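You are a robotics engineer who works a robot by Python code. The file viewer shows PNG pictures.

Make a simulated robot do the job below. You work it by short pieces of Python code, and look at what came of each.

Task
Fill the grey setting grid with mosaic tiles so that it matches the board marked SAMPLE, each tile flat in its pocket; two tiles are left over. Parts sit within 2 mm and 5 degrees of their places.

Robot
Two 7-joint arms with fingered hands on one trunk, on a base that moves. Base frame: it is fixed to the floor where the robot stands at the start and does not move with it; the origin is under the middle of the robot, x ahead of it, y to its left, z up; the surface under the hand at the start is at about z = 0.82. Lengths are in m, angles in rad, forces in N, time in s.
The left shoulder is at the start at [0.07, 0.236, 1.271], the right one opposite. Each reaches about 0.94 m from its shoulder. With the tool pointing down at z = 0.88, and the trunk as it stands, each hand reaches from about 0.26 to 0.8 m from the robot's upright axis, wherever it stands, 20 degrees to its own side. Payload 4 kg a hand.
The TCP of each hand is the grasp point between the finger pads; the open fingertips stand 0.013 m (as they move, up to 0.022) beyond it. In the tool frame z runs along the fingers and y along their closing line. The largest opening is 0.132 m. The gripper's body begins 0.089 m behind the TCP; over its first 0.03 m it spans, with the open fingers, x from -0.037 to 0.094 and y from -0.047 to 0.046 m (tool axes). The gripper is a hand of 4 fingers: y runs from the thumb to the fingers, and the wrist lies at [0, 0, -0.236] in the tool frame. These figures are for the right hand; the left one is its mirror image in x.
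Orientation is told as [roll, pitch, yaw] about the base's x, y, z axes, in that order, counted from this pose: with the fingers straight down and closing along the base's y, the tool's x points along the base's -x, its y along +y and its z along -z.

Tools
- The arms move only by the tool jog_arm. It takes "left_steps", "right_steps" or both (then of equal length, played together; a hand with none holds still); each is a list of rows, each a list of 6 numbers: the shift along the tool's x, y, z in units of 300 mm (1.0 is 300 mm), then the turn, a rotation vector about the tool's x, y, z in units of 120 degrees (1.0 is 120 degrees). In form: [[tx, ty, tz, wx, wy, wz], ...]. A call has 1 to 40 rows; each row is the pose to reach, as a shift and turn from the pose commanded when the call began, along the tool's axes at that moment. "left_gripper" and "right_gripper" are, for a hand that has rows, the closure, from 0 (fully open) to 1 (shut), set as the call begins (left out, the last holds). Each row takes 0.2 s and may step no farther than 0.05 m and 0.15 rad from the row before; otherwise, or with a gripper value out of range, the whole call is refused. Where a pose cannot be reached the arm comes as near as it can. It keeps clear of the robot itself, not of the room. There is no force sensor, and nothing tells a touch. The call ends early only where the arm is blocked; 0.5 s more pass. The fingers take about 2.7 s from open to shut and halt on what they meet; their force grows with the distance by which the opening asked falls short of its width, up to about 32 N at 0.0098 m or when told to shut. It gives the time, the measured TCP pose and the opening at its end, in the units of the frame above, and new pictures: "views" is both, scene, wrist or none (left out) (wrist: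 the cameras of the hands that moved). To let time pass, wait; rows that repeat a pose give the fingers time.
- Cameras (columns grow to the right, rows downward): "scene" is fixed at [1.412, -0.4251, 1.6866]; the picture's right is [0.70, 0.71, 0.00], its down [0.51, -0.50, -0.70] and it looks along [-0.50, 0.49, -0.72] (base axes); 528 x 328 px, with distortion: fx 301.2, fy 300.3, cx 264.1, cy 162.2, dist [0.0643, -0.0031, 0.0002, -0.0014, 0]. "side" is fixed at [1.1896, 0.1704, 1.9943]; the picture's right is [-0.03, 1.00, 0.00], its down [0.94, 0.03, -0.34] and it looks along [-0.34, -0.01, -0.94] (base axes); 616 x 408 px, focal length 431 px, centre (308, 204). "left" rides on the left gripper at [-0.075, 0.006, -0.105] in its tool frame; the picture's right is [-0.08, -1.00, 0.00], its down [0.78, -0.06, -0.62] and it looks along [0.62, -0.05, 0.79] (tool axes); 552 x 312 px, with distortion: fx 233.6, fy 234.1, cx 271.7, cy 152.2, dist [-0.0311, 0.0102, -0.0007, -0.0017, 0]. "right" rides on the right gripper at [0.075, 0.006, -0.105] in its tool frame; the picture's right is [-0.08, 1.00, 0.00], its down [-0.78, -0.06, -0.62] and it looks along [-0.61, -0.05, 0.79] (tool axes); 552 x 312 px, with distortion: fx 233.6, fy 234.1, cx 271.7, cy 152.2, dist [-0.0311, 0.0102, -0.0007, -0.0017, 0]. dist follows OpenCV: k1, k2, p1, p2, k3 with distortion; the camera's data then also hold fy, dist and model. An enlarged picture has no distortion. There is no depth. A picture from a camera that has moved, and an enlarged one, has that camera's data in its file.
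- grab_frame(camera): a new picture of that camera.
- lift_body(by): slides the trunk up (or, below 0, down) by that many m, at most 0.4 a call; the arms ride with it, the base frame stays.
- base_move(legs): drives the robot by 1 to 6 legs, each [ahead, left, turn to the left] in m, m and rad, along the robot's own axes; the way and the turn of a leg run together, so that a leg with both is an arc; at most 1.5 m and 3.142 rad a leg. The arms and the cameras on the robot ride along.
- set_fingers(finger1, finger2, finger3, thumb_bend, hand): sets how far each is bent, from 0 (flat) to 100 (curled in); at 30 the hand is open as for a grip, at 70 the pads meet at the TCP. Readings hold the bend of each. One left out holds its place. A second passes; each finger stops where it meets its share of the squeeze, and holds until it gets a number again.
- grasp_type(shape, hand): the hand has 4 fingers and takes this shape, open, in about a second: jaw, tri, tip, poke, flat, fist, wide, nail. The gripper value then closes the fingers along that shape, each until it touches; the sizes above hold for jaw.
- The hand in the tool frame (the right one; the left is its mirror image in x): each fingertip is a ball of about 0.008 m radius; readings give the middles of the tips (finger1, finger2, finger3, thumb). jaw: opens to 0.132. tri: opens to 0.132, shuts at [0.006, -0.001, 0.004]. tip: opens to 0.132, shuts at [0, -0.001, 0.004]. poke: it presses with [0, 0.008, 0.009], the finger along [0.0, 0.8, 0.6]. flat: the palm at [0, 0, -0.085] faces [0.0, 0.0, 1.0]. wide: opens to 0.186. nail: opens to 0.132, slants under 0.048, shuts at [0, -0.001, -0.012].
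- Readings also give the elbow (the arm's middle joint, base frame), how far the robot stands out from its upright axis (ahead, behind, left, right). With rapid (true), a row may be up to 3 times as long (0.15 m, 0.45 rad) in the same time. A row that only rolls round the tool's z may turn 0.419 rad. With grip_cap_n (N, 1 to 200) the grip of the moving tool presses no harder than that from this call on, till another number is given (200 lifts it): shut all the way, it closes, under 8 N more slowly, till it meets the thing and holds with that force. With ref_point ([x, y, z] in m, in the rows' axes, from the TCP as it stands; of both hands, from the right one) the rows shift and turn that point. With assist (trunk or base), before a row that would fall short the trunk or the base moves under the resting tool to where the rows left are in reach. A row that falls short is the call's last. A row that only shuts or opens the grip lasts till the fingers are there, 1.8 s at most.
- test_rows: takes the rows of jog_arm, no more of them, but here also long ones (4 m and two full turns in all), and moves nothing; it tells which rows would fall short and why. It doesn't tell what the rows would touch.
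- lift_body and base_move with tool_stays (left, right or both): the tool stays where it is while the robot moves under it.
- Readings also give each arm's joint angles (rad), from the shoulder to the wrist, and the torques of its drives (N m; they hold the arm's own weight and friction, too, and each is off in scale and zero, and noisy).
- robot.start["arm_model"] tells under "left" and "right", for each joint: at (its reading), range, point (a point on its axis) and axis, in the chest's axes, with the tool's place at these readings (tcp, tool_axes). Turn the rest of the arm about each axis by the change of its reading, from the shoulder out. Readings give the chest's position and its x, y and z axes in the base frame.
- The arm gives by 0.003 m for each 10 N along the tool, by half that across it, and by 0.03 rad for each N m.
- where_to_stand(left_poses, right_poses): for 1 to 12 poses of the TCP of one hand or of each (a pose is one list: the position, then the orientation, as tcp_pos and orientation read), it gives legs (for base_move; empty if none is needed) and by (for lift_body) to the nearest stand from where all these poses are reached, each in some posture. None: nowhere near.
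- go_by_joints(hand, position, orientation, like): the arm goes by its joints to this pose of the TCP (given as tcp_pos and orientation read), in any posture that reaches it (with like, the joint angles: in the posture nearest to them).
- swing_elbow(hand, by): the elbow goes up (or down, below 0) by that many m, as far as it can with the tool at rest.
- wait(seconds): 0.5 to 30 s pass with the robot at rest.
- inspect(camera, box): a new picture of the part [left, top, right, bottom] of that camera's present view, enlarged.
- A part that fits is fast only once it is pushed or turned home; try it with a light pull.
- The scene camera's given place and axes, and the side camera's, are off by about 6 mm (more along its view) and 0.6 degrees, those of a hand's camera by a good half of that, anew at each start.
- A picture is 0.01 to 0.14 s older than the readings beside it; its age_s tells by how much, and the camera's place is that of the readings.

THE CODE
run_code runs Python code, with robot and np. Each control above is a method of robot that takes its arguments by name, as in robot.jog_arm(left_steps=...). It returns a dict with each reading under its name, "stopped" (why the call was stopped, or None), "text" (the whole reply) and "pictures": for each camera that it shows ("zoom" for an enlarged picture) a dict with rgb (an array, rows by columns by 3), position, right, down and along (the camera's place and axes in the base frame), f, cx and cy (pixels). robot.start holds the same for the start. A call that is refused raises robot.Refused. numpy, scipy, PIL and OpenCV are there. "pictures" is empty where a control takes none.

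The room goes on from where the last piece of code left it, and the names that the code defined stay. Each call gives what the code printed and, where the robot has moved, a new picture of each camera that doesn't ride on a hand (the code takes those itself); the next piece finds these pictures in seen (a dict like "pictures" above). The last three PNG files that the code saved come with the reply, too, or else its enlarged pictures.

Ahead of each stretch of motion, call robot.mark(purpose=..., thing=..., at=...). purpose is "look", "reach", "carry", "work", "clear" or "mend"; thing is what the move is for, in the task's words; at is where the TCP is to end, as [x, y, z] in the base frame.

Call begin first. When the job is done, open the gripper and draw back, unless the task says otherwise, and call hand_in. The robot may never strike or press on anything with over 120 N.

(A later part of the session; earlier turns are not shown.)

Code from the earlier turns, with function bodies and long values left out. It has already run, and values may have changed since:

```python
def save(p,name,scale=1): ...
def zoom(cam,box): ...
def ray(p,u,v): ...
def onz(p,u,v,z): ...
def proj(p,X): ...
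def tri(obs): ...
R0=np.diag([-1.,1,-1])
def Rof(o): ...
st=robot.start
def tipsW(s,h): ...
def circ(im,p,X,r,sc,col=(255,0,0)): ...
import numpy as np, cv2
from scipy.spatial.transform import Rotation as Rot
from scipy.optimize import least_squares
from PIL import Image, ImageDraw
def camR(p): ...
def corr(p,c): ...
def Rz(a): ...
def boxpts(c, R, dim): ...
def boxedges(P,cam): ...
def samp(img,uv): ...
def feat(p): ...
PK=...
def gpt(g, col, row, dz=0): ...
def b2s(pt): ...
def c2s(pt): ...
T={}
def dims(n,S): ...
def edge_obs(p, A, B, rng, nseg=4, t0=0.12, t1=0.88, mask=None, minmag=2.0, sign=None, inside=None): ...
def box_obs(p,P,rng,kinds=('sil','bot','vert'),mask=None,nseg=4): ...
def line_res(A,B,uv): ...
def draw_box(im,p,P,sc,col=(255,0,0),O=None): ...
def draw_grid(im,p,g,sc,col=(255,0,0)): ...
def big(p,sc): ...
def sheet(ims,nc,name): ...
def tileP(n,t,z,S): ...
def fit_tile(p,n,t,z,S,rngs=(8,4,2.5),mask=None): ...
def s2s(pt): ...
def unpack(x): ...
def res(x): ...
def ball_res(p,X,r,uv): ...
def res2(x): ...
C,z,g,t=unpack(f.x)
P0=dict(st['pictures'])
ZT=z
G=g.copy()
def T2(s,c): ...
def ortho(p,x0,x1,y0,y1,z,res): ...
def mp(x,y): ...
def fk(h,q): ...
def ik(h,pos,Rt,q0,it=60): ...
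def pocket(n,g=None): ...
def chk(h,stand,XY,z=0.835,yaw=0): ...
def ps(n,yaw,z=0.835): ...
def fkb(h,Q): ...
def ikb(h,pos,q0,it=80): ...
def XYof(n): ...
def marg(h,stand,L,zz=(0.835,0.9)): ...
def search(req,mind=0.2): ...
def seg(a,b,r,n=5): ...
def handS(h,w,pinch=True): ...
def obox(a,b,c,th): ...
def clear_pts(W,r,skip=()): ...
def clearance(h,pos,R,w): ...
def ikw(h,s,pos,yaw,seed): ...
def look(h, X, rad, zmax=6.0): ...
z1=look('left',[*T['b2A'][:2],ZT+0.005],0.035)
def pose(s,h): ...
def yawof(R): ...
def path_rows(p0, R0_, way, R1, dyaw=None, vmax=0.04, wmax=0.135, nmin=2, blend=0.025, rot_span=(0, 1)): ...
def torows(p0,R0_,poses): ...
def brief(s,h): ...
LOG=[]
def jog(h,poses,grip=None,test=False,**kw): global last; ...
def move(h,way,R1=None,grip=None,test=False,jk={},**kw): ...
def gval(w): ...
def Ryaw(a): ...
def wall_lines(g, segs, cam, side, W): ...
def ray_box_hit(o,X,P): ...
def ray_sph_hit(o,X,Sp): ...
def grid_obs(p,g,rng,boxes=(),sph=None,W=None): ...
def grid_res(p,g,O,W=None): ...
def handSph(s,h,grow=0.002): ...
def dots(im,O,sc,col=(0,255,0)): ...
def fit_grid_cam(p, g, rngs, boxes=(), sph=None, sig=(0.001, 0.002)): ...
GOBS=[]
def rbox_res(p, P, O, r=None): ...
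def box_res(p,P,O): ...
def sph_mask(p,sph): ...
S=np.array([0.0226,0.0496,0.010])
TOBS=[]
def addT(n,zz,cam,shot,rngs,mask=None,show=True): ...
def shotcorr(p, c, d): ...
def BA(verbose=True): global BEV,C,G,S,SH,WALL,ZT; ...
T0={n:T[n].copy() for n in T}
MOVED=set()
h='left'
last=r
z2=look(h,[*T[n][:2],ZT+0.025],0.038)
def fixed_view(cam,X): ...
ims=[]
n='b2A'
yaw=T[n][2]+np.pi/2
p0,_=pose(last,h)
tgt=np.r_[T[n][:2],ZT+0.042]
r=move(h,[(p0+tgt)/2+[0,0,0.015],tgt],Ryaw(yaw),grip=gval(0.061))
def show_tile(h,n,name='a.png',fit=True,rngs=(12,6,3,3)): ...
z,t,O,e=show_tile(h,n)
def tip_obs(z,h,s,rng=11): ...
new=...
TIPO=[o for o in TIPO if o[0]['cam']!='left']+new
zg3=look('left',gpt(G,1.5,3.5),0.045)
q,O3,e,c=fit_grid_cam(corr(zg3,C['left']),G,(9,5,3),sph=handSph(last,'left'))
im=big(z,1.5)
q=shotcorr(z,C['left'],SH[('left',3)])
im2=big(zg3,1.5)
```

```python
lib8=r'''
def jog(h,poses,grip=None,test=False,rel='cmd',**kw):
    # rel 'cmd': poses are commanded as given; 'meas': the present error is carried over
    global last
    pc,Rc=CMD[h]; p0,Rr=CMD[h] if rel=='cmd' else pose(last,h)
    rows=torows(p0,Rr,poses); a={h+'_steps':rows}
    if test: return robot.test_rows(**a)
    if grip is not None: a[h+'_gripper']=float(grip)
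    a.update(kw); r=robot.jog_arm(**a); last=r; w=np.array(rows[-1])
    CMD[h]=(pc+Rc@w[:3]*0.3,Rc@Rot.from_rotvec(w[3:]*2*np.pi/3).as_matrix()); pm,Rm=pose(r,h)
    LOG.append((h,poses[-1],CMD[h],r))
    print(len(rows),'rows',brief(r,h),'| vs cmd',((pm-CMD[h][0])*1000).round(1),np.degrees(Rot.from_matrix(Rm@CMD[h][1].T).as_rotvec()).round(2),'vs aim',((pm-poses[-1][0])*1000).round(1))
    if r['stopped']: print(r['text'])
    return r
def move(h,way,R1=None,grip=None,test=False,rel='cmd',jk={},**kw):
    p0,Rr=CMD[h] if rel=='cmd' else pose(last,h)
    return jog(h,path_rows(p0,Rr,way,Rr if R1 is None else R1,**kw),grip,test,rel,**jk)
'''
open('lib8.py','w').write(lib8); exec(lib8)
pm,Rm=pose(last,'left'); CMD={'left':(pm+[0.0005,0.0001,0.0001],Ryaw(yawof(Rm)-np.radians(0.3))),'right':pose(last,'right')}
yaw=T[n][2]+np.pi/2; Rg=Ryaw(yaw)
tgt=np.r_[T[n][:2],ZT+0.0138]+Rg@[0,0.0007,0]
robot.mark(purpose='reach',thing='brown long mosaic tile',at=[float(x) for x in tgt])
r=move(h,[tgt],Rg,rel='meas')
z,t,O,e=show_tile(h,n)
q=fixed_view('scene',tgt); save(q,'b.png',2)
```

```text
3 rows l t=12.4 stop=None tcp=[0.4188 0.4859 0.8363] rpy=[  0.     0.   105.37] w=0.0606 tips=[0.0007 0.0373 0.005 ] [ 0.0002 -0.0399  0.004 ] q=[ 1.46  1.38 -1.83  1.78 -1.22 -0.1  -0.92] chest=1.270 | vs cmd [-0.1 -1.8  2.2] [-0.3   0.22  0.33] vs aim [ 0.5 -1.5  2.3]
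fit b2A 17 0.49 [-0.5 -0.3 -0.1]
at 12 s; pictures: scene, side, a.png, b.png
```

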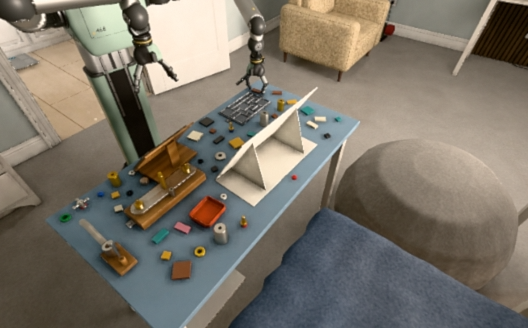

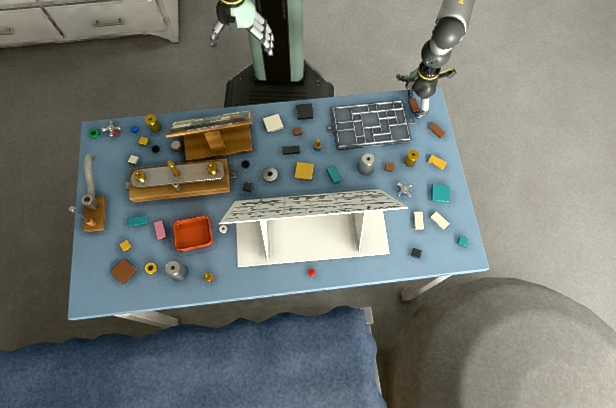

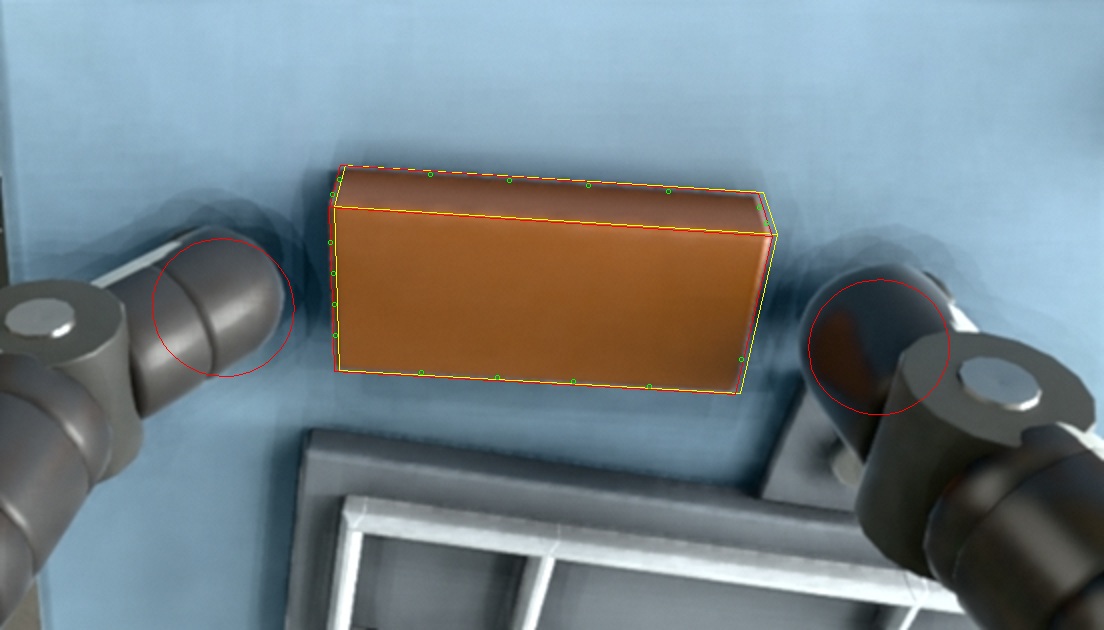

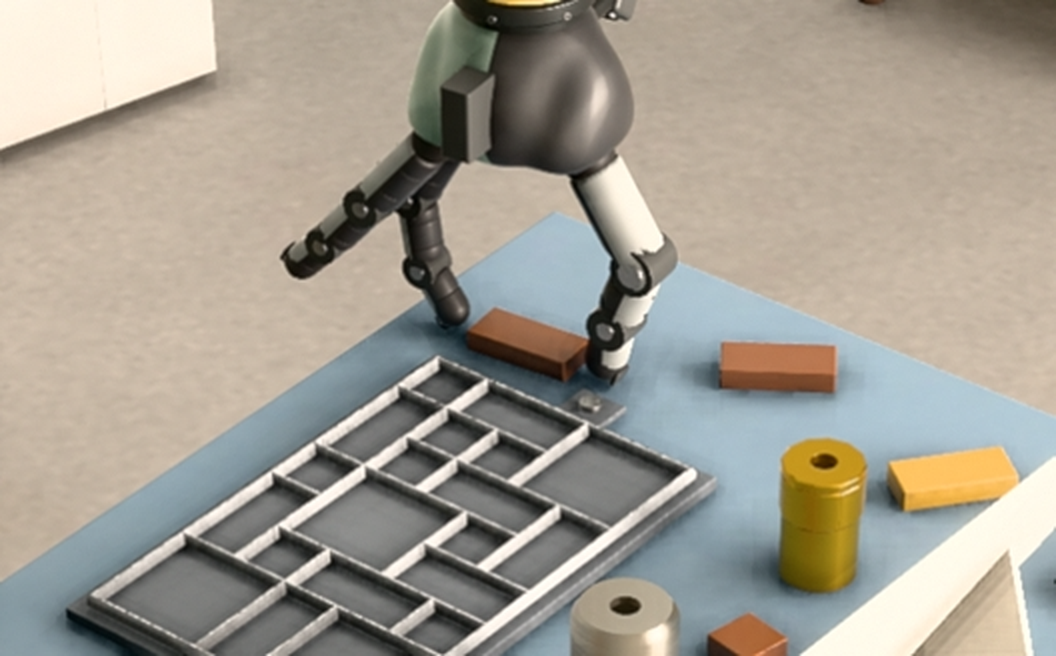

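```python
MOUNT={}
for hh in('left','right'):
    p=st['pictures'][hh]; pt,Rt=pose(st,hh); MOUNT[hh]=(Rt.T@(p['position']-pt),Rt.T@camR(p)); print(MOUNT[hh])
def pose_pic(p,h):
    Rn=p['Rn'] if 'Rn' in p else camR(p); pn=p['pn'] if 'pn' in p else np.array(p['position']); R=Rn@MOUNT[h][1].T; return pn-R@MOUNT[h][0],R
for nm_,zz in(('z1',z1),('z2',z2),('zg3',zg3),('now',z),('now2',robot.grab_frame(camera='left')['pictures']['left'])):
    pp,RR=pose_pic(zz,'left'); print(nm_,pp,np.degrees(Rot.from_matrix(RR@R0.T).as_euler('xyz')).round(2),zz['age_s'])
print(CMD['left'][0],tgt)
```

```text
(array([-0.0747,  0.0056, -0.1061]), array([[-0.0781,  0.7846,  0.615 ],
       [-0.9969, -0.0628, -0.0465],
       [ 0.0021, -0.6168,  0.7871]]))
(array([ 0.0753,  0.0054, -0.1053]), array([[-0.0774, -0.7847, -0.615 ],
       [ 0.997 , -0.0613, -0.0473],
       [-0.0006, -0.6168,  0.7871]]))
z1 [0.4262 0.5495 0.9028] [-0.19  0.07 19.67] 0.081
z2 [0.4238 0.5503 0.8544] [-0.06 -0.1  21.12] 0.095
zg3 [0.4217 0.4891 0.8619] [  0.13   0.13 105.48] 0.079
now [0.4178 0.4869 0.8349] [ -0.2   -0.04 105.13] 0.1
now2 [0.4178 0.4869 0.8349] [ -0.2   -0.04 105.13] 0.1
[0.4189 0.4877 0.8341] [0.4183 0.4874 0.834 ]
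at 12 s; pictures: none, as the robot has not moved
```

```python
Mx=np.diag([-1.,1,1]); Rr_=(MOUNT['right'][1]+Mx@MOUNT['left'][1]@Mx)/2; U,_,Vt=np.linalg.svd(Rr_); Rr_=U@Vt
MOUNT={'right':(np.array([0.075,0.006,-0.105]),Rr_),'left':(np.array([-0.075,0.006,-0.105]),Mx@Rr_@Mx)}
lib9=r'''
def sp(z,h,s=None):
    # readings with the pose taken from picture z
    s=dict(last if s is None else s); p,R=pose_pic(z,h); s[h+'_tcp_pos']=p; s[h+'_orientation']=Rot.from_matrix(R@R0.T).as_euler('xyz'); return s
def true_pose(q,h):
    # tool pose that belongs to a fully corrected camera q
    Rq=np.stack([q['right'],q['down'],q['along']],1); Rn=Rq@Rot.from_rotvec(C[h][3:]).as_matrix().T; pn=q['position']-Rn@C[h][:3]
    R=Rn@MOUNT[h][1].T; return pn-R@MOUNT[h][0],R
def rpy(R): return np.degrees(Rot.from_matrix(R@R0.T).as_euler('xyz')).round(2)
'''
open('lib9.py','w').write(lib9); exec(lib9)
exec(open('lib7.py').read().replace('[0.0004]*3+[0.0014]*3','[0.0007]*3+[0.002]*3'))
zhov=TOBS[-1][0]
TIPO=[o for o in TIPO if o[0]['cam']!='left']
TIPO=[(o[0],tipsW(sp(o[0],'right',st),'right')[o[2]],o[2],o[3]) if o[0]['cam']=='right' else o for o in TIPO]
TIPO+=tip_obs(zhov,'left',sp(zhov,'left'))+tip_obs(z,'left',sp(z,'left'))+tip_obs(z2,'left',sp(z2,'left',dict(last,left_fingertips=[[0,0,0],[0.0002,0.0238,0.0047],[0,0,0],[-0.0002,-0.0273,0.0044]])))
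TOBS.append((z,('left',4),'b2X',O))
zg4=look('left',gpt(G,1.5,3.8),0.045); feat(zg4); q,O3,e,c=fit_grid_cam(corr(zg4,C['left']),G,(9,5,3),sph=handSph(last,'left')); print(len(O3),e,c); GOBS.append((zg4,('left',4),O3))
BA(); T['b2A']=T0['b2X'].copy()
for k,zz in((1,z1),(3,zhov),(4,z)):
    pp,RR=true_pose(shotcorr(zz,C['left'],SH[('left',k)]),'left'); print(k,pp,rpy(RR),'pic',pose_pic(zz,'left')[0],rpy(pose_pic(zz,'left')[1]))
print(T['b2A'])
im=big(z,2)
for X,rr in zip(tipsW(sp(z,h),h)[[1,3]],(0.008,0.0092)): circ(im,corr(z,C['left']),X,rr,2)
im.save('a.png')
```

```text
64 0.4585998090557878 [ 0.0009 -0.0004  0.0014 -0.0042 -0.0003 -0.0018]
side [ 6.3  1.1  9.3  3.9  2.3 -5.4] [1.6 1.4 1.4 1.  1.1 1.1]
scene [ -1.5   7.6  -9.6   3.8   1.5 -13.1] [1.8 0.9 1.7 0.6 1.1 0.9]
left [-0.9  1.  -6.   2.1 -0.2  0.9] [0.3 0.3 0.6 1.3 1.5 1.4]
right [-1.2 -1.7  1.8  5.9 -2.5 -5. ] [0.5 0.4 0.7 1.8 1.7 1.6]
ZT 0.81994 0.0005 G [489.532  350.049  831.9115 153.8457  26.9121] [0.32 0.32 0.48 1.2  0.03] S [22.7253 49.7015  9.9715] wall [1.4381 1.9099 5.    ] bev 0.8264946239853979 [7.7106 8.9282]
rms [0.3 0.3 1.2 0.2 0.1 0.2 0.4 0.9 0.5 0.3 0.3 0.2 0.3 0.4 0.6 1.  0.6 0.4 0.7 0.5 0.2 0.4 1.2 0.4 0.3 0.2 0.6 0.3 0.5 0.3 0.2 0.4 0.4 1.  1.3 0.2 0.1 0.4 0.2
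 0.5 0.4 0.4 0.2 0.3 1.2 0.2 0.2 0.2 0.7 1.3 0.3 1.1 0.7 0.4 0.6 0.3 0.5 0.6 0.3 0.3 0.3 0.1 0.1 0.4 0.3 0.6 0.6 0.1 1.  0.3 0.2 0.5]
shots rms [0.3267 0.23   0.3469 0.9316 0.9455 1.2809]
1 [0.4263 0.5494 0.9041] [-0.23  0.01 19.71] pic [0.4261 0.5491 0.9039] [-0.15  0.07 19.69]
3 [0.4214 0.4884 0.8635] [  0.16   0.22 105.35] pic [0.4222 0.4889 0.863 ] [  0.17   0.13 105.5 ]
4 [0.4187 0.4868 0.8361] [ -0.1    0.02 105.24] pic [0.4183 0.4867 0.8361] [ -0.16  -0.03 105.15]
[0.419  0.4875 0.2679]
at 12 s; pictures: a.png
```

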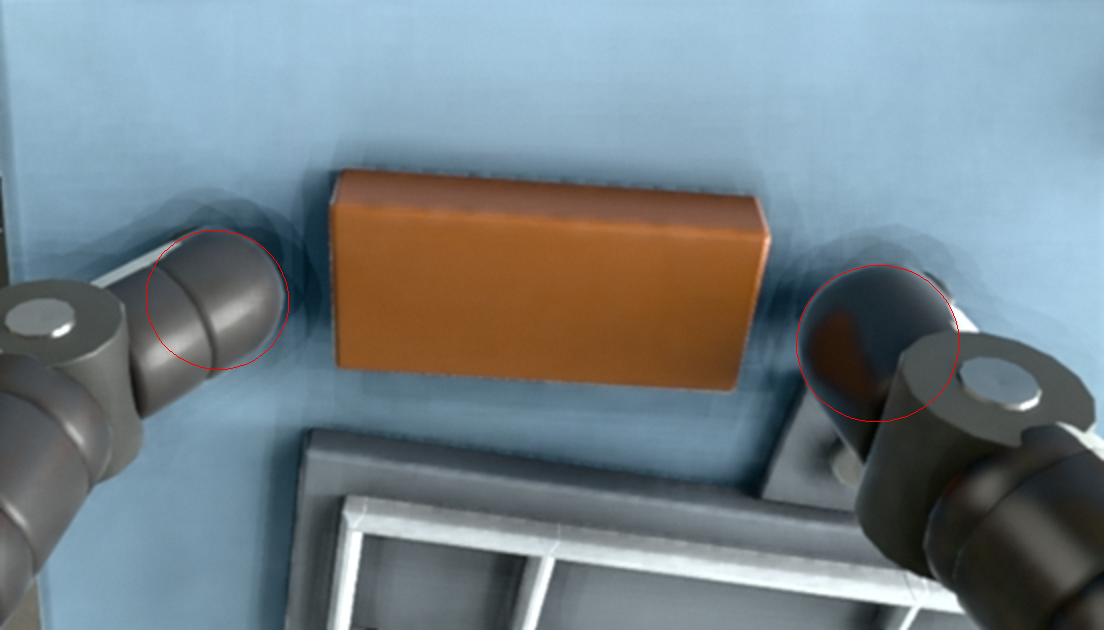

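```python
def nudge(h,d,dR=None,n=1,grip=None,**kw):
    pc,Rc=CMD[h]; d=np.array(d,float); w=np.zeros(3) if dR is None else Rot.from_matrix(dR).as_rotvec()
    fr=[(1-np.cos(np.pi*(k+1)/n))/2 for k in range(n)]
    return jog(h,[(pc+d*f_,Rot.from_rotvec(w*f_).as_matrix()@Rc) for f_ in fr],grip,**kw)
def locate(h,n,name='a.png',rngs=(10,5,3,3)):
    # true tool pose from a tile of known place on the table
    z=look(h,[*T[n][:2],ZT+0.012],0.036); feat(z); q0=corr(z,C[h]); m=sph_mask(q0,handSph(sp(z,h),h,0.0012)); d=np.zeros(6); P=tileP(n,T[n],ZT,S); sg=np.r_[[0.0008]*3,[0.002]*2,0.01]
    for r_ in rngs:
        O=box_obs(shotcorr(z,C[h],d),P,r_,mask=m)
        f=least_squares(lambda x:np.r_[box_res(shotcorr(z,C[h],x),P,O)/1.0,x/sg],d,loss='soft_l1',x_scale=1e-3); d=f.x
    q=shotcorr(z,C[h],d); pp,RR=true_pose(q,h); im=big(z,2); draw_box(im,q,P,2,O=O); im.save(name)
    print('true',pp,rpy(RR),'pic',pose_pic(z,h)[0],'rms',np.sqrt(np.mean(f.fun[:-6]**2)).round(2),len(O)); return pp,RR
tgt=np.r_[T[n][:2],ZT+0.0134]+Rg@[0,0.0007,0]
r=nudge(h,tgt-np.array([0.4187,0.4868,0.8361]),n=2)
pp,RR=locate(h,n); print((pp-tgt)*1000)
```

```text
2 rows l t=12.8 stop=None tcp=[0.4187 0.4873 0.8346] rpy=[  0.     0.11 105.37] w=0.0608 tips=[0.0007 0.0391 0.0048] [ 0.0002 -0.0399  0.004 ] q=[ 1.46  1.37 -1.83  1.77 -1.21 -0.09 -0.92] chest=1.270 | vs cmd [ 0.2 -0.9  3.2] [-0.41  0.19  0.33] vs aim [ 0.2 -0.9  3.2]
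true [0.4188 0.4871 0.8348] [ -0.17   0.04 104.97] pic [0.4203 0.4877 0.8338] rms 0.48 18
[ 0.4616 -0.185   1.47  ]
at 13 s; pictures: scene, side, a.png
```

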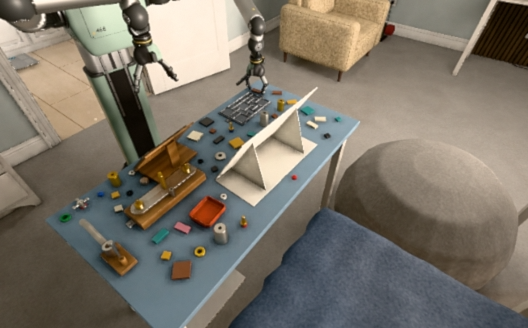

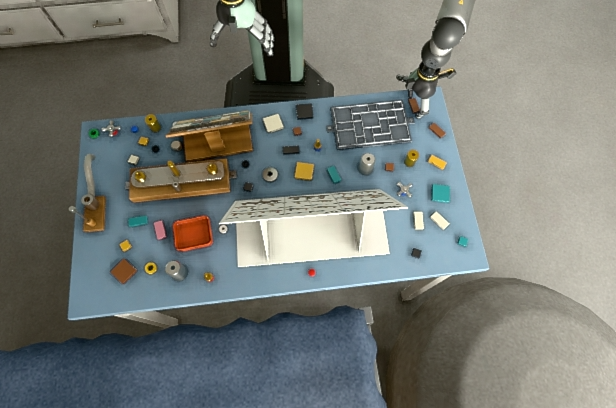

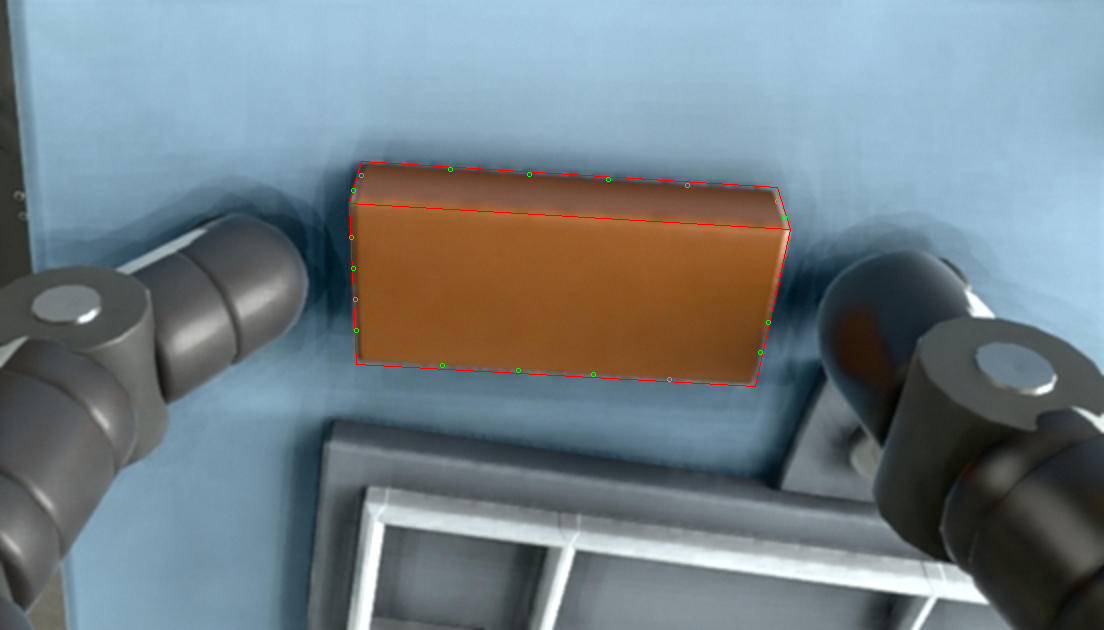

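```python
for l in LOG[-4:]: print(l[-1]['time'],l[-1]['left_joint torques'],l[-1]['left_bend'],l[-1]['left_tcp_pos'])
p_,R_,pts_,axs_=fk('left',np.array(last['left_joint angles'])); print('torque per 1 N up',np.cross(axs_,p_-pts_)[:,2])
q=fixed_view('scene',tgt); im=big(q,4); u,v=proj(q,tgt)[0]*4; im.crop((u-500,v-300,u+500,v+300)).save('a.png')
```

```text
8.3 [10.88, 1.92, 7.62, 0.41, -0.04, -0.09, 0.06] [2.0, 67.0, 2.0, 58.0] [0.4227, 0.5488, 0.8556]
11.3 [10.96, 0.59, 7.78, -0.26, -0.1, 0.07, -0.02] [2.0, 52.0, 2.0, 52.0] [0.4213, 0.4884, 0.8621]
12.4 [11.38, 2.39, 7.11, 0.58, 0.02, 0.03, 0.05] [2.0, 52.0, 2.0, 52.0] [0.4188, 0.4859, 0.8363]
12.8 [9.66, 2.75, 6.68, -0.47, -0.13, -0.18, -0.11] [2.0, 52.0, 2.0, 52.0] [0.4187, 0.4873, 0.8346]
torque per 1 N up [ 0.3479  0.0276  0.2926  0.0169  0.002  -0.0008  0.    ]
at 13 s; pictures: a.png
```

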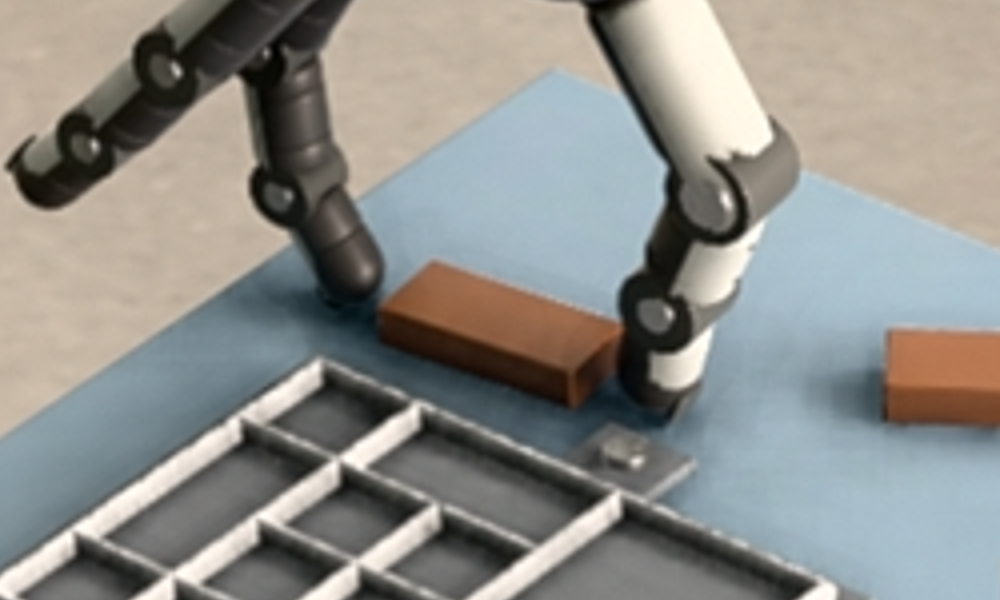

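```python
r=nudge(h,[0,0,0],n=1,grip=1.0,grip_cap_n=7); print(last['left_joint torques'],last['left_bend'])
z5=look(h,[*T[n][:2],ZT+0.012],0.036); save(z5,'a.png',2)
```

```text
1 rows l t=13.7 stop=None tcp=[0.4183 0.4881 0.8347] rpy=[ -0.11   0.   105.37] w=0.0485 tips=[-0.0005  0.033   0.0054] [ 0.0002 -0.0326  0.0042] q=[ 1.46  1.38 -1.83  1.77 -1.21 -0.09 -0.92] chest=1.270 | vs cmd [-0.2 -0.1  3.3] [-0.27  0.1   0.33] vs aim [-0.2 -0.1  3.3]
[9.33, 1.78, 5.55, 0.45, 0.01, -0.09, 0.02] [3.0, 55.0, 3.0, 56.0]
at 14 s; pictures: scene, side, a.png
```

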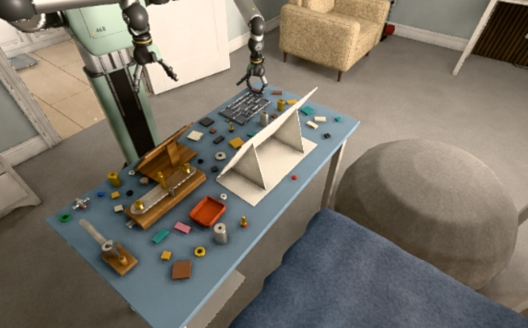

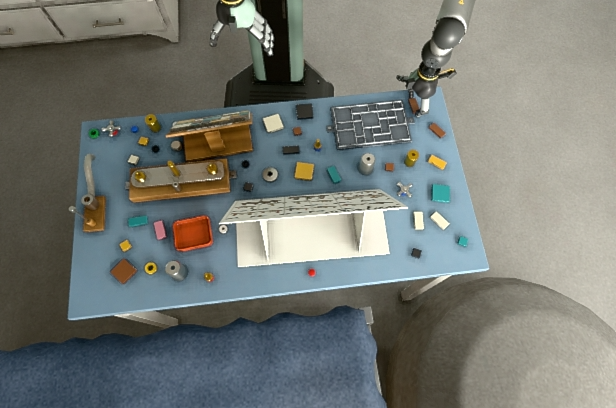

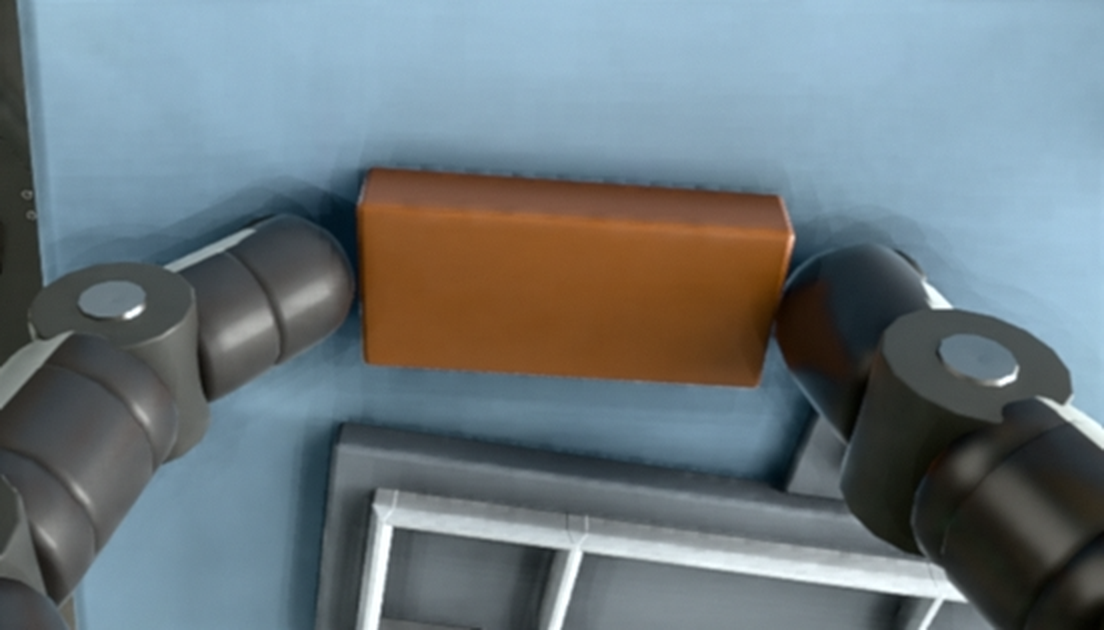

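```python
lib10=r'''
def heldP(x,n,pt,Rt,k):
    # x: tile's top-middle in the tool frame and its turn; k: 0 pinched across, 1 pinched along its length
    Rl=Rot.from_rotvec(x[3:]).as_matrix()@R0@Rz(k*np.pi/2); d=dims(n,S); Rw=Rt@Rl
    return boxpts(pt+Rt@x[:3]-Rw@[0,0,d[2]],Rw,d),Rw
def hand_mask(z,h,grow=0.0008):
    # fingers only, with the pinch tips at their true size
    s=sp(z,h); pt,Rt=pose(s,h); tp=np.array(s[h+'_fingertips']); q=corr(z,C[h])
    sph=handSph(s,h,0.0); loc=(sph[:,:3]-pt)@Rt; sph=sph[loc[:,2]<-0.008]
    sph=np.r_[sph,[[*(pt+Rt@tp[1]),0.008+grow],[*(pt+Rt@tp[3]),0.0092+grow]]]
    return sph_mask(q,sph)
def fit_held(h,n,k,x0=None,rngs=(14,7,4,3),z=None):
    x0=np.array([0,-0.0007,0.005,0,0,0.]) if x0 is None else np.array(x0); pt,Rt=pose(last,h)
    if z is None: z=look(h,pt+Rt@[0,0,0.01],0.024 if n[1]=='1' else 0.034)
    feat(z); q=corr(z,C[h]); pt,Rt=pose_pic(z,h); m=hand_mask(z,h); x=x0.copy(); sg=np.array([0.002,0.0015,0.001,0.03,0.04,0.06])
    for r_ in rngs:
        O=box_obs(q,heldP(x,n,pt,Rt,k)[0],r_,mask=m,nseg=7)
        f=least_squares(lambda y:np.r_[box_res(q,heldP(y,n,pt,Rt,k)[0],O)/0.8,(y-x0)/sg],x,loss='soft_l1',x_scale=[1e-3]*3+[1e-2]*3); x=f.x
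    sd=np.sqrt(np.diag(np.linalg.inv(f.jac.T@f.jac))); im=big(z,2); draw_box(im,q,heldP(x,n,pt,Rt,k)[0],2,O=O)
    print('held mm',(x[:3]*1000).round(2),'deg',np.degrees(x[3:]).round(2),'sd',(sd[:3]*1000).round(2),np.degrees(sd[3:]).round(1),'n',len(O),'rms',(np.sqrt(np.mean(f.fun[:-6]**2))*0.8).round(2))
    return x,im,z
'''
open('lib10.py','w').write(lib10); exec(lib10)
pk='brown2v'; k=1
robot.mark(purpose='carry',thing='brown long mosaic tile',at=[float(x) for x in pocket(pk)+[0,0,0.012]])
pc,Rc=CMD[h]; r=jog(h,[(pc+[0,0,dz],Rc) for dz in(0.005,0.012,0.02,0.028)])
xh,im,zh=fit_held(h,n,k); im.save('a.png')
q=fixed_view('scene',pose(last,h)[0]); im=big(q,4); u,v=proj(q,pose(last,h)[0])[0]*4; im.crop((u-500,v-300,u+500,v+300)).save('b.png')
```

```text
4 rows l t=15.0 stop=None tcp=[0.4175 0.4888 0.8613] rpy=[ -0.11   0.   105.37] w=0.0456 tips=[-0.0008  0.0319  0.0049] [-0.0006 -0.03    0.0045] q=[ 1.5   1.4  -1.78  1.81 -1.29 -0.08 -0.91] chest=1.270 | vs cmd [-1.   0.6  1.9] [-0.27  0.1   0.33] vs aim [-1.   0.6  1.9]
held mm [0.66 0.42 4.74] deg [-0.47 -0.77  0.14] sd [0.2  0.13 0.38] [1.3 1.2 0.9] n 18 rms 0.13
at 15 s; pictures: scene, side, a.png, b.png
```

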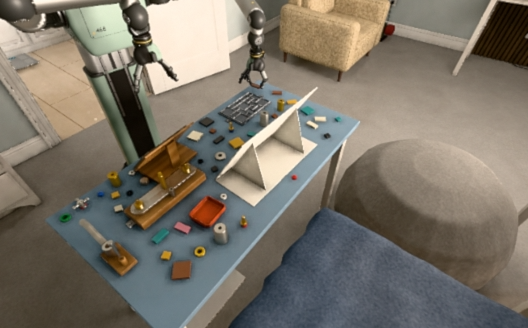

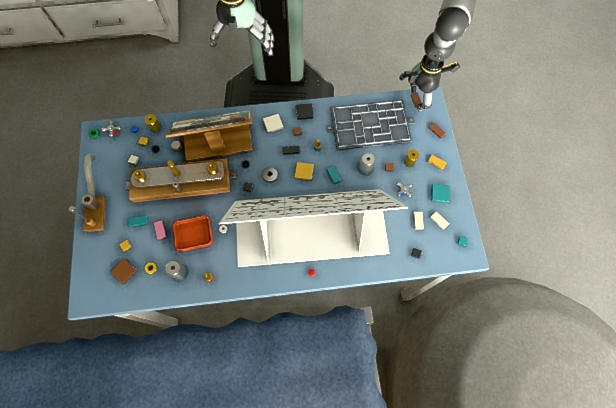

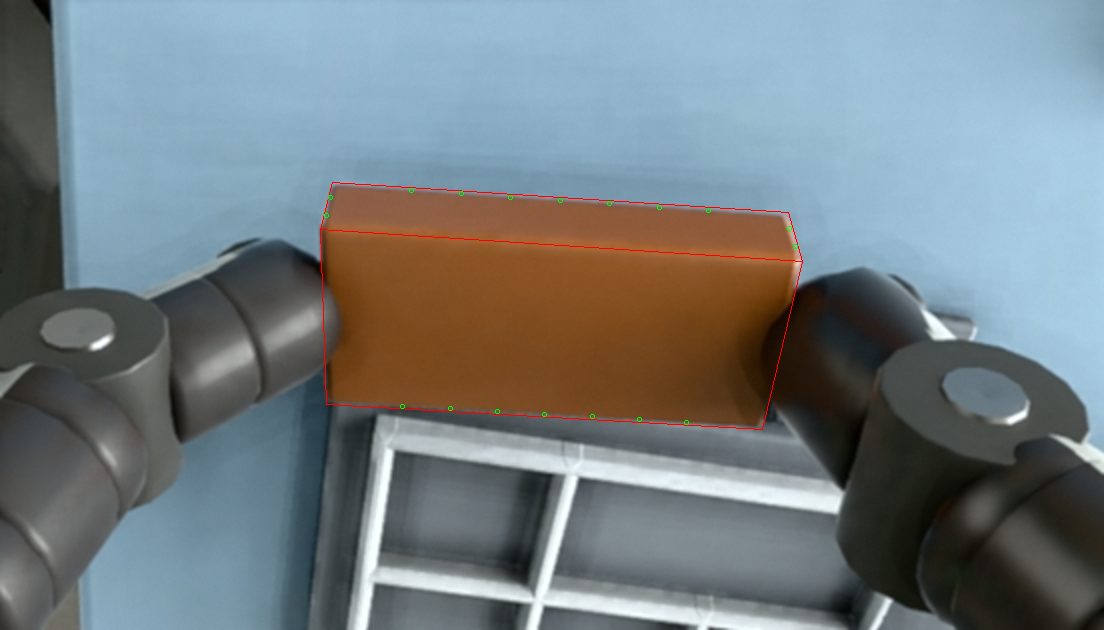

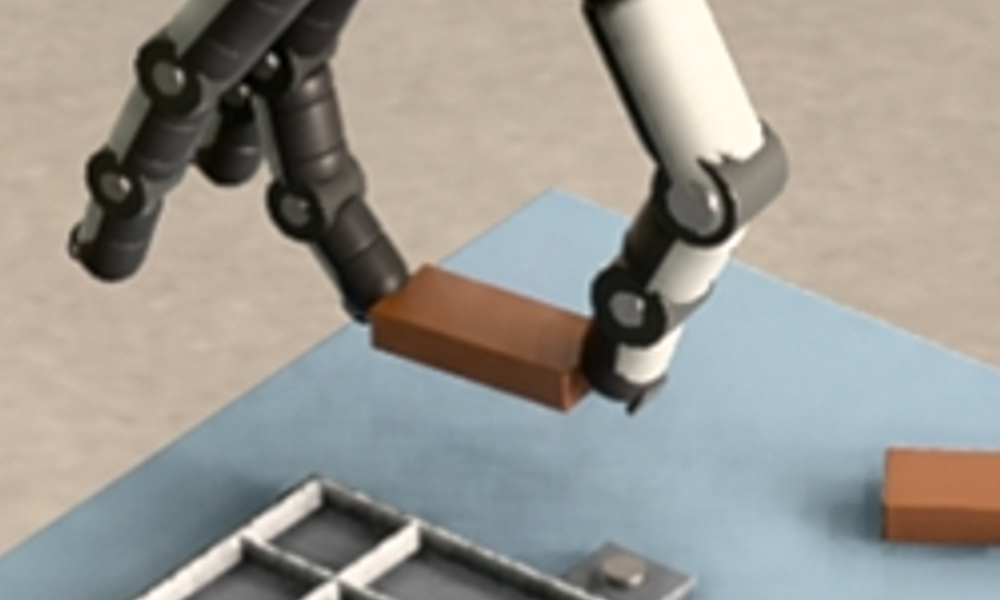

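```python
lib11=r'''
PLACED={}
def placedP(pk,t=None):
    c,r,w,hh=PK[pk]; X=pocket(pk); d=np.array([S[hh-1],S[w-1],S[2]])
    return boxpts(np.r_[X[:2],ZF],Rz(G[3]),d)
def tool_for(xh,top,yaw,tilt=1.0):
    w=np.array(xh[3:])*[tilt,tilt,1]; R=Ryaw(yaw)@Rot.from_rotvec(-w).as_matrix(); return np.array(top)-R@xh[:3],R
def over_pocket(h,n,k,pk,xh,name='a.png',rngs=(10,6,4,3)):
    # held tile and grid in this rest: where is the tile's bottom against the pocket?
    xh,im,zh=fit_held(h,n,k,xh,rngs=(10,6,4,3)); pt,Rt=pose_pic(zh,h)
    zz=look(h,pt+Rt@[0.012*(1 if h=='right' else -1),0,0.02],0.055); feat(zz)
    boxes=[heldP(xh,n,pt,Rt,k)[0]]+[placedP(m) for m in PLACED]; sph=handSph(sp(zh,h),h,0.002); d=np.zeros(6); sg=np.r_[[0.001]*3,[0.002]*3]
    for r_ in rngs:
        q=shotcorr(zz,C[h],d); O=grid_obs(q,G,r_*0.8,boxes,sph)
        f=least_squares(lambda x:np.r_[grid_res(shotcorr(zz,C[h],x),G,O)/0.6,x/sg],d,loss='soft_l1',x_scale=1e-3); d=f.x
    q=shotcorr(zz,C[h],d); pp,RR=true_pose(q,h); P,Rw=heldP(xh,n,pp,RR,k); bot=P[4:].mean(0); e=bot-pocket(pk)
    ye=(np.arctan2(Rw[1,0],Rw[0,0])-G[3]+np.pi/4)%(np.pi/2)-np.pi/4
    im2=big(zz,2); dots(im2,O,2); draw_box(im2,q,P,2); sheet([im,im2],2,name)
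    print('grid n',len(O),'rms',(np.sqrt(np.mean(f.fun[:-6]**2))*0.6).round(2),'shot',(d*1000).round(1),'| true-cmd',((pp-CMD[h][0])*1000).round(1),'true-read',((pp-pose(last,h)[0])*1000).round(1))
    print('tile bottom vs pocket (grid axes) mm',(Rz(G[3]).T@e*1000).round(2),'yaw',np.degrees(ye).round(2),'tilt',np.degrees(Rw[:2,2]).round(1))
    return dict(xh=xh,e=e,ye=ye,Rw=Rw,pp=pp,RR=RR,zz=zz,O=O,bot=bot)
'''
open('lib11.py','w').write(lib11); exec(lib11)
ZF=G[2]-0.006
BIAS={'left':np.array([-0.0005,0,0.0015]),'right':np.zeros(3)}
ptg,Rtg=tool_for(xh,pocket(pk)+[0,0,0.006+0.010],G[3]+np.pi/2,tilt=0); ptg=ptg-BIAS[h]
pc,Rc=CMD[h]
r=move(h,[pc+[0.005,-0.01,0.012],ptg+[0,0,0.022],ptg],Rtg,vmax=0.035)
M_=over_pocket(h,n,k,pk,xh); print(last['left_fingertips'])
```

```text
9 rows l t=17.2 stop=None tcp=[0.5078 0.3128 0.8505] rpy=[ 0.29  0.34 99.01] w=0.0456 tips=[-0.0002  0.0308  0.0038] [-0.0006 -0.03    0.0045] q=[ 1.54  0.91 -1.88  1.73 -1.25 -0.06 -0.6 ] chest=1.274 | vs cmd [-2.  -0.1 -0.6] [-0.38  0.23  0.05] vs aim [-2.  -0.1 -0.6]
held mm [-0.23  0.54  3.67] deg [-0.62  0.02  0.13] sd [0.2  0.13 0.38] [1.2 1.3 0.8] n 18 rms 0.19
grid n 41 rms 0.31 shot [-0.2 -0.6  1.4  3.1 -0.4  1. ] | true-cmd [-2.5  0.1  0.6] true-read [-0.5  0.2  1.2]
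tile bottom vs pocket (grid axes) mm [-2.24  1.22  6.16] yaw 0.13 tilt [0.7 0.3]
[[-0.0231, 0.0793, 0.0027], [-0.0002, 0.0308, 0.0038], [0.023, 0.0799, 0.003], [-0.0006, -0.03, 0.0045]]
at 17 s; pictures: scene, side
```

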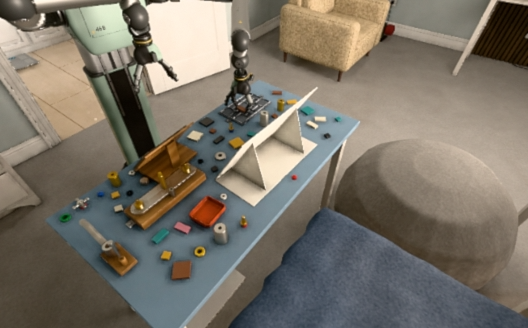

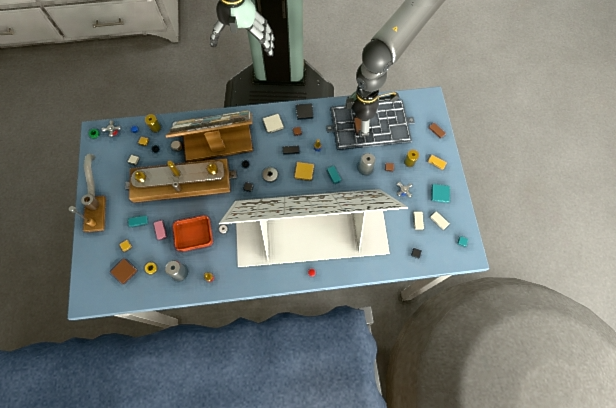

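```python
for l in LOG[-4:]: print(l[-1]['time'],l[-1]['left_bend'],l[-1]['left_fingertips'])
im=Image.open('a.png'); im.resize((1800,int(im.height*1800/im.width)),Image.LANCZOS).save('a.png')
_sheet=sheet
def sheet(ims,nc,name):
    _sheet(ims,nc,name); im=Image.open(name)
    if im.width>1800: im.resize((1800,int(im.height*1800/im.width)),Image.LANCZOS).save(name)
q=fixed_view('scene',pose(last,h)[0]); im=big(q,2); im.save('b.png')
```

```text
12.8 [2.0, 52.0, 2.0, 52.0] [[-0.0226, 0.101, -0.0101], [0.0007, 0.0391, 0.0048], [0.0224, 0.1003, -0.0109], [0.0002, -0.0399, 0.004]]
13.7 [3.0, 55.0, 3.0, 56.0] [[-0.0234, 0.0999, -0.0102], [-0.0005, 0.033, 0.0054], [0.0235, 0.1003, -0.0104], [0.0002, -0.0326, 0.0042]]
15.0 [22.0, 56.0, 22.0, 57.0] [[-0.0223, 0.0816, 0.0023], [-0.0008, 0.0319, 0.0049], [0.0232, 0.0817, 0.0014], [-0.0006, -0.03, 0.0045]]
17.2 [24.0, 56.0, 24.0, 57.0] [[-0.0231, 0.0793, 0.0027], [-0.0002, 0.0308, 0.0038], [0.023, 0.0799, 0.003], [-0.0006, -0.03, 0.0045]]
at 17 s; pictures: a.png, b.png
```

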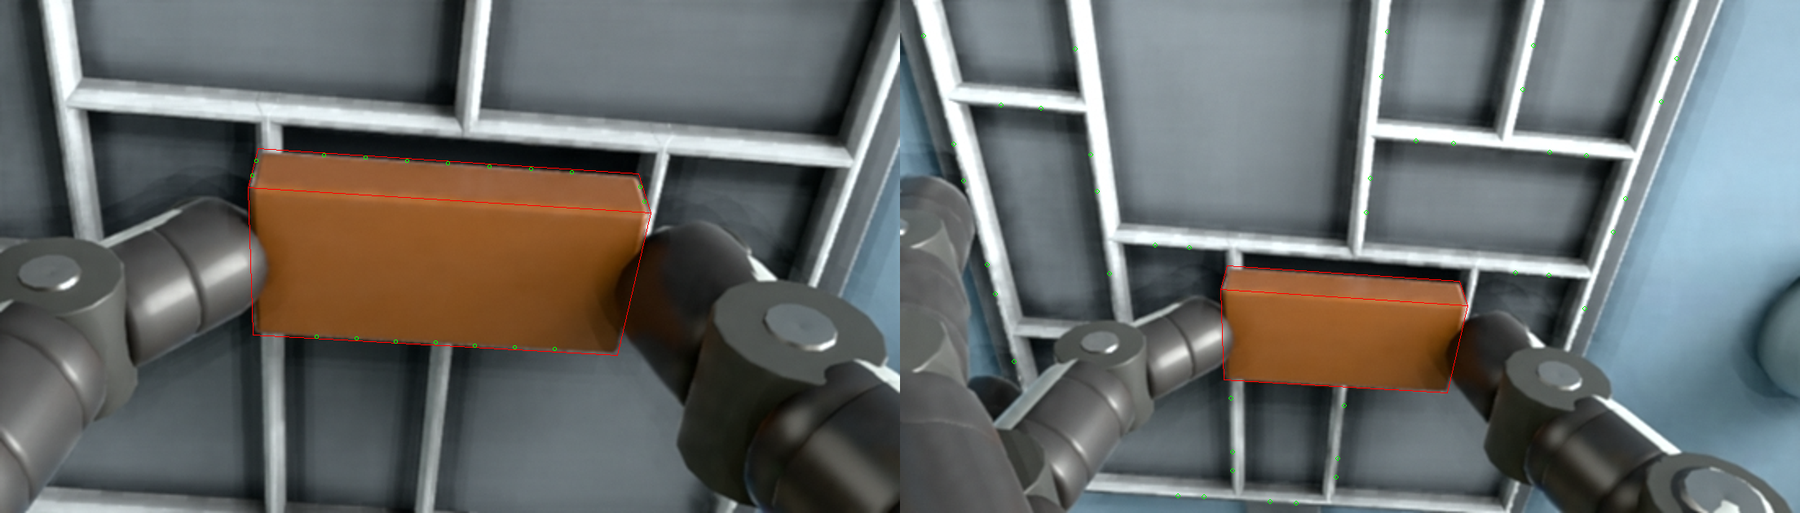

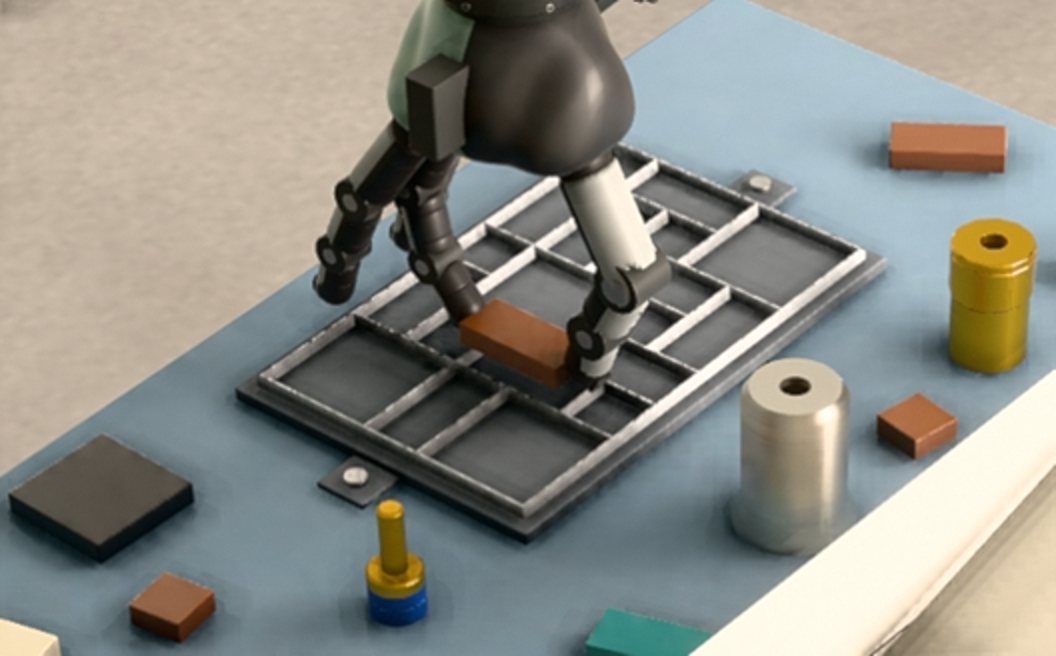

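```python
lib12=r'''
SIGN={'b':[0.0,0.6,0.8],'y':[0.1,0.15,1],'t':[0,-1,0],'w':[0.35,0,1],'k':[-1,0,0]}
def cbox_obs(p,P,rng,col,mask=None,nseg=7,minmag=2.5,t0=0.08,t1=0.92):
    q=proj(p,P); O=[]; sg=-np.array(SIGN[col],float)
    for i,j,k in boxedges(P,np.array(p['position'])):
        if k=='in': continue
        a,b=(0.2,0.8) if k=='vert' else (t0,t1)
        for uv,m,n in edge_obs(p,q[i],q[j],rng,nseg=nseg,t0=a,t1=b,mask=mask,inside=q.mean(0),sign=sg,minmag=minmag): O.append((i,j,uv[0],uv[1],m))
    return np.array(O).reshape(-1,5)
def body_sph(s,h,grow=0.001):
    pt,Rt=pose(s,h); tp=np.array(s[h+'_fingertips']); w=s[h+'_width']; sph=handS(h,w)
    sph=sph[(sph[:,2]<-0.008)&~((np.abs(np.abs(sph[:,0])-0.023)<1e-6)&(sph[:,2]>-0.095))]; ex=[]
    for kk in (0,2):
        mid=np.array([tp[kk][0],0.03+(tp[kk][1]-0.03)*0.5+0.012,-0.046]); ex+=seg([tp[kk][0],0.03,-0.09],mid,0.012,4)+seg(mid,tp[kk],0.0105,6)
    sph=np.r_[sph,ex,[[*tp[1],0.008],[*tp[3],0.0092]],seg(tp[1],tp[1]+[0,0.011,-0.016],0.008,3),seg(tp[3],tp[3]+[0,-0.011,-0.016],0.0092,3)]
    return np.c_[pt+sph[:,:3]@Rt.T,sph[:,3]+grow]
def arm_sph(s,h):
    Rc=np.array(s['chest axes']).T; c=np.array(s['chest position']); _,_,pts,_=fk(h,s[h+'_joint angles']); W=c+pts@Rc.T
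    return np.array(seg(W[3],W[4],0.05,10)+seg(W[4],W[5],0.05,4))
def box_mask(p,boxes,target):
    H,Wd=p['rgb'].shape[:2]; m=np.zeros((H,Wd),np.float32); o=p['position']
    for P in boxes:
        if ray_box_hit(o,np.r_[target,(target[4:]+np.roll(target[4:],1,0))/2],P).any():
            cv2.fillConvexPoly(m,cv2.convexHull(np.round(proj(p,P)-0.5).astype(np.int32)),1.0)
    return m
def over_pocket(h,n,k,pk,xh,name='a.png',rngs=(10,6,3.5,2.5),zprior=0.0008,quiet=False):
    pt,Rt=pose(last,h); zh=look(h,pt+Rt@[0,0,0.01],0.024 if n[1]=='1' else (0.030 if n[1]=='2' and k==1 else 0.036)); feat(zh)
    zz=look(h,pt+Rt@[0.012*(1 if h=='right' else -1),0,0.02],0.06); feat(zz)
    pt,Rt=pose_pic(zh,h); s=sp(zh,h); qh=corr(zh,C[h]); mh=sph_mask(qh,body_sph(s,h,0.0004)); sph=body_sph(s,h,0.003)
    pl=[placedP(m) for m in PLACED]
    x0=np.r_[xh,np.zeros(6)]; x=x0.copy(); sg=np.r_[0.002,0.0015,zprior,0.03,0.03,0.06,[0.001]*3,[0.002]*3]
    FV=[fixed_view(c,pt) for c in('side','scene')]; FM=None
    def world(x):
        pp,RR=true_pose(shotcorr(zz,C[h],x[6:]),h); return pp,RR,heldP(x[:6],n,pp,RR,k)
    for it,r_ in enumerate(rngs):
        Ph=heldP(x[:6],n,pt,Rt,k)[0]; Oh=cbox_obs(qh,Ph,r_*(1.4 if it==0 else 1),n[0],mh); pp,RR,(P,Rw)=world(x)
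        Og=grid_obs(shotcorr(zz,C[h],x[6:]),G,r_*0.8,[P]+pl,sph); Of=[np.zeros((0,5))]*2
        if it>=2:
            if FM is None:
                s2=dict(last); s2[h+'_tcp_pos']=pp; bs=np.r_[body_sph(s2,h,0.001),arm_sph(last,h)]; FM=[np.maximum(sph_mask(q,bs),box_mask(q,pl,P)) for q in FV]
            Of=[cbox_obs(q,P,2.0,n[0],m,nseg=5,minmag=4) for q,m in zip(FV,FM)]
        def res(x):
            r=[(x-x0)/sg]
            if len(Oh): r.append(box_res(qh,heldP(x[:6],n,pt,Rt,k)[0],Oh)/0.9)
            if len(Og): r.append(grid_res(shotcorr(zz,C[h],x[6:]),G,Og)/0.7)
            P=world(x)[2][0]
            for q,O in zip(FV,Of):
                if len(O): r.append(box_res(q,P,O)/0.7)
            return np.concatenate(r)
        f=least_squares(res,x,loss='soft_l1',x_scale=np.r_[[1e-3]*3,[1e-2]*3,[1e-3]*6]); x=f.x
    pp,RR,(P,Rw)=world(x); bot=P[4:].mean(0); e=bot-pocket(pk); ye=(np.arctan2(Rw[1,0],Rw[0,0])-G[3]+np.pi/4)%(np.pi/2)-np.pi/4
    cuts=np.cumsum([12,len(Oh),len(Og),len(Of[0])]); parts=np.split(f.fun,cuts)[1:]
    im=big(zh,1.6); draw_box(im,qh,heldP(x[:6],n,pt,Rt,k)[0],1.6,O=Oh); im2=big(zz,1.6); dots(im2,Og,1.6); ims=[im,im2]
    for q,O in zip(FV,Of):
        i3=big(q,4); draw_box(i3,q,P,4,O=O); u,v=proj(q,bot)[0]*4; ims.append(i3.crop((u-441,v-252,u+441,v+252)))
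    sheet(ims,2,name)
    print('held',(x[:3]*1000).round(2),np.degrees(x[3:6]).round(1),'obs',[(len(p_),float(np.sqrt(np.mean(p_**2)).round(1)) if len(p_) else 0) for p_ in parts],'true-cmd',((pp-CMD[h][0])*1000).round(1),'true-read',((pp-pose(last,h)[0])*1000).round(1))
    print('  bottom vs pocket (grid axes) mm',(Rz(G[3]).T@e*1000).round(2),'yaw',np.degrees(ye).round(2),'tilt',np.degrees(Rw[:2,2]).round(1))
    return dict(xh=x[:6],e=e,ye=ye,Rw=Rw,pp=pp,RR=RR,zz=zz,O=Og,bot=bot)
'''
open('lib12.py','w').write(lib12); exec(lib12)
M_=over_pocket(h,n,k,pk,np.r_[0,0.0005,0.0048,0,0,0])
```

```text
held [0.38 0.55 4.25] [0.7 1.6 1.4] obs [(0, 0), (0, 0), (5, 1.1), (12, 0.3)] true-cmd [-2.4  0.6  0.4] true-read [-0.3  0.7  1.1]
  bottom vs pocket (grid axes) mm [-1.8   0.78  5.47] yaw -1.17 tilt [-0.8  1.9]
at 17 s; pictures: a.png
```

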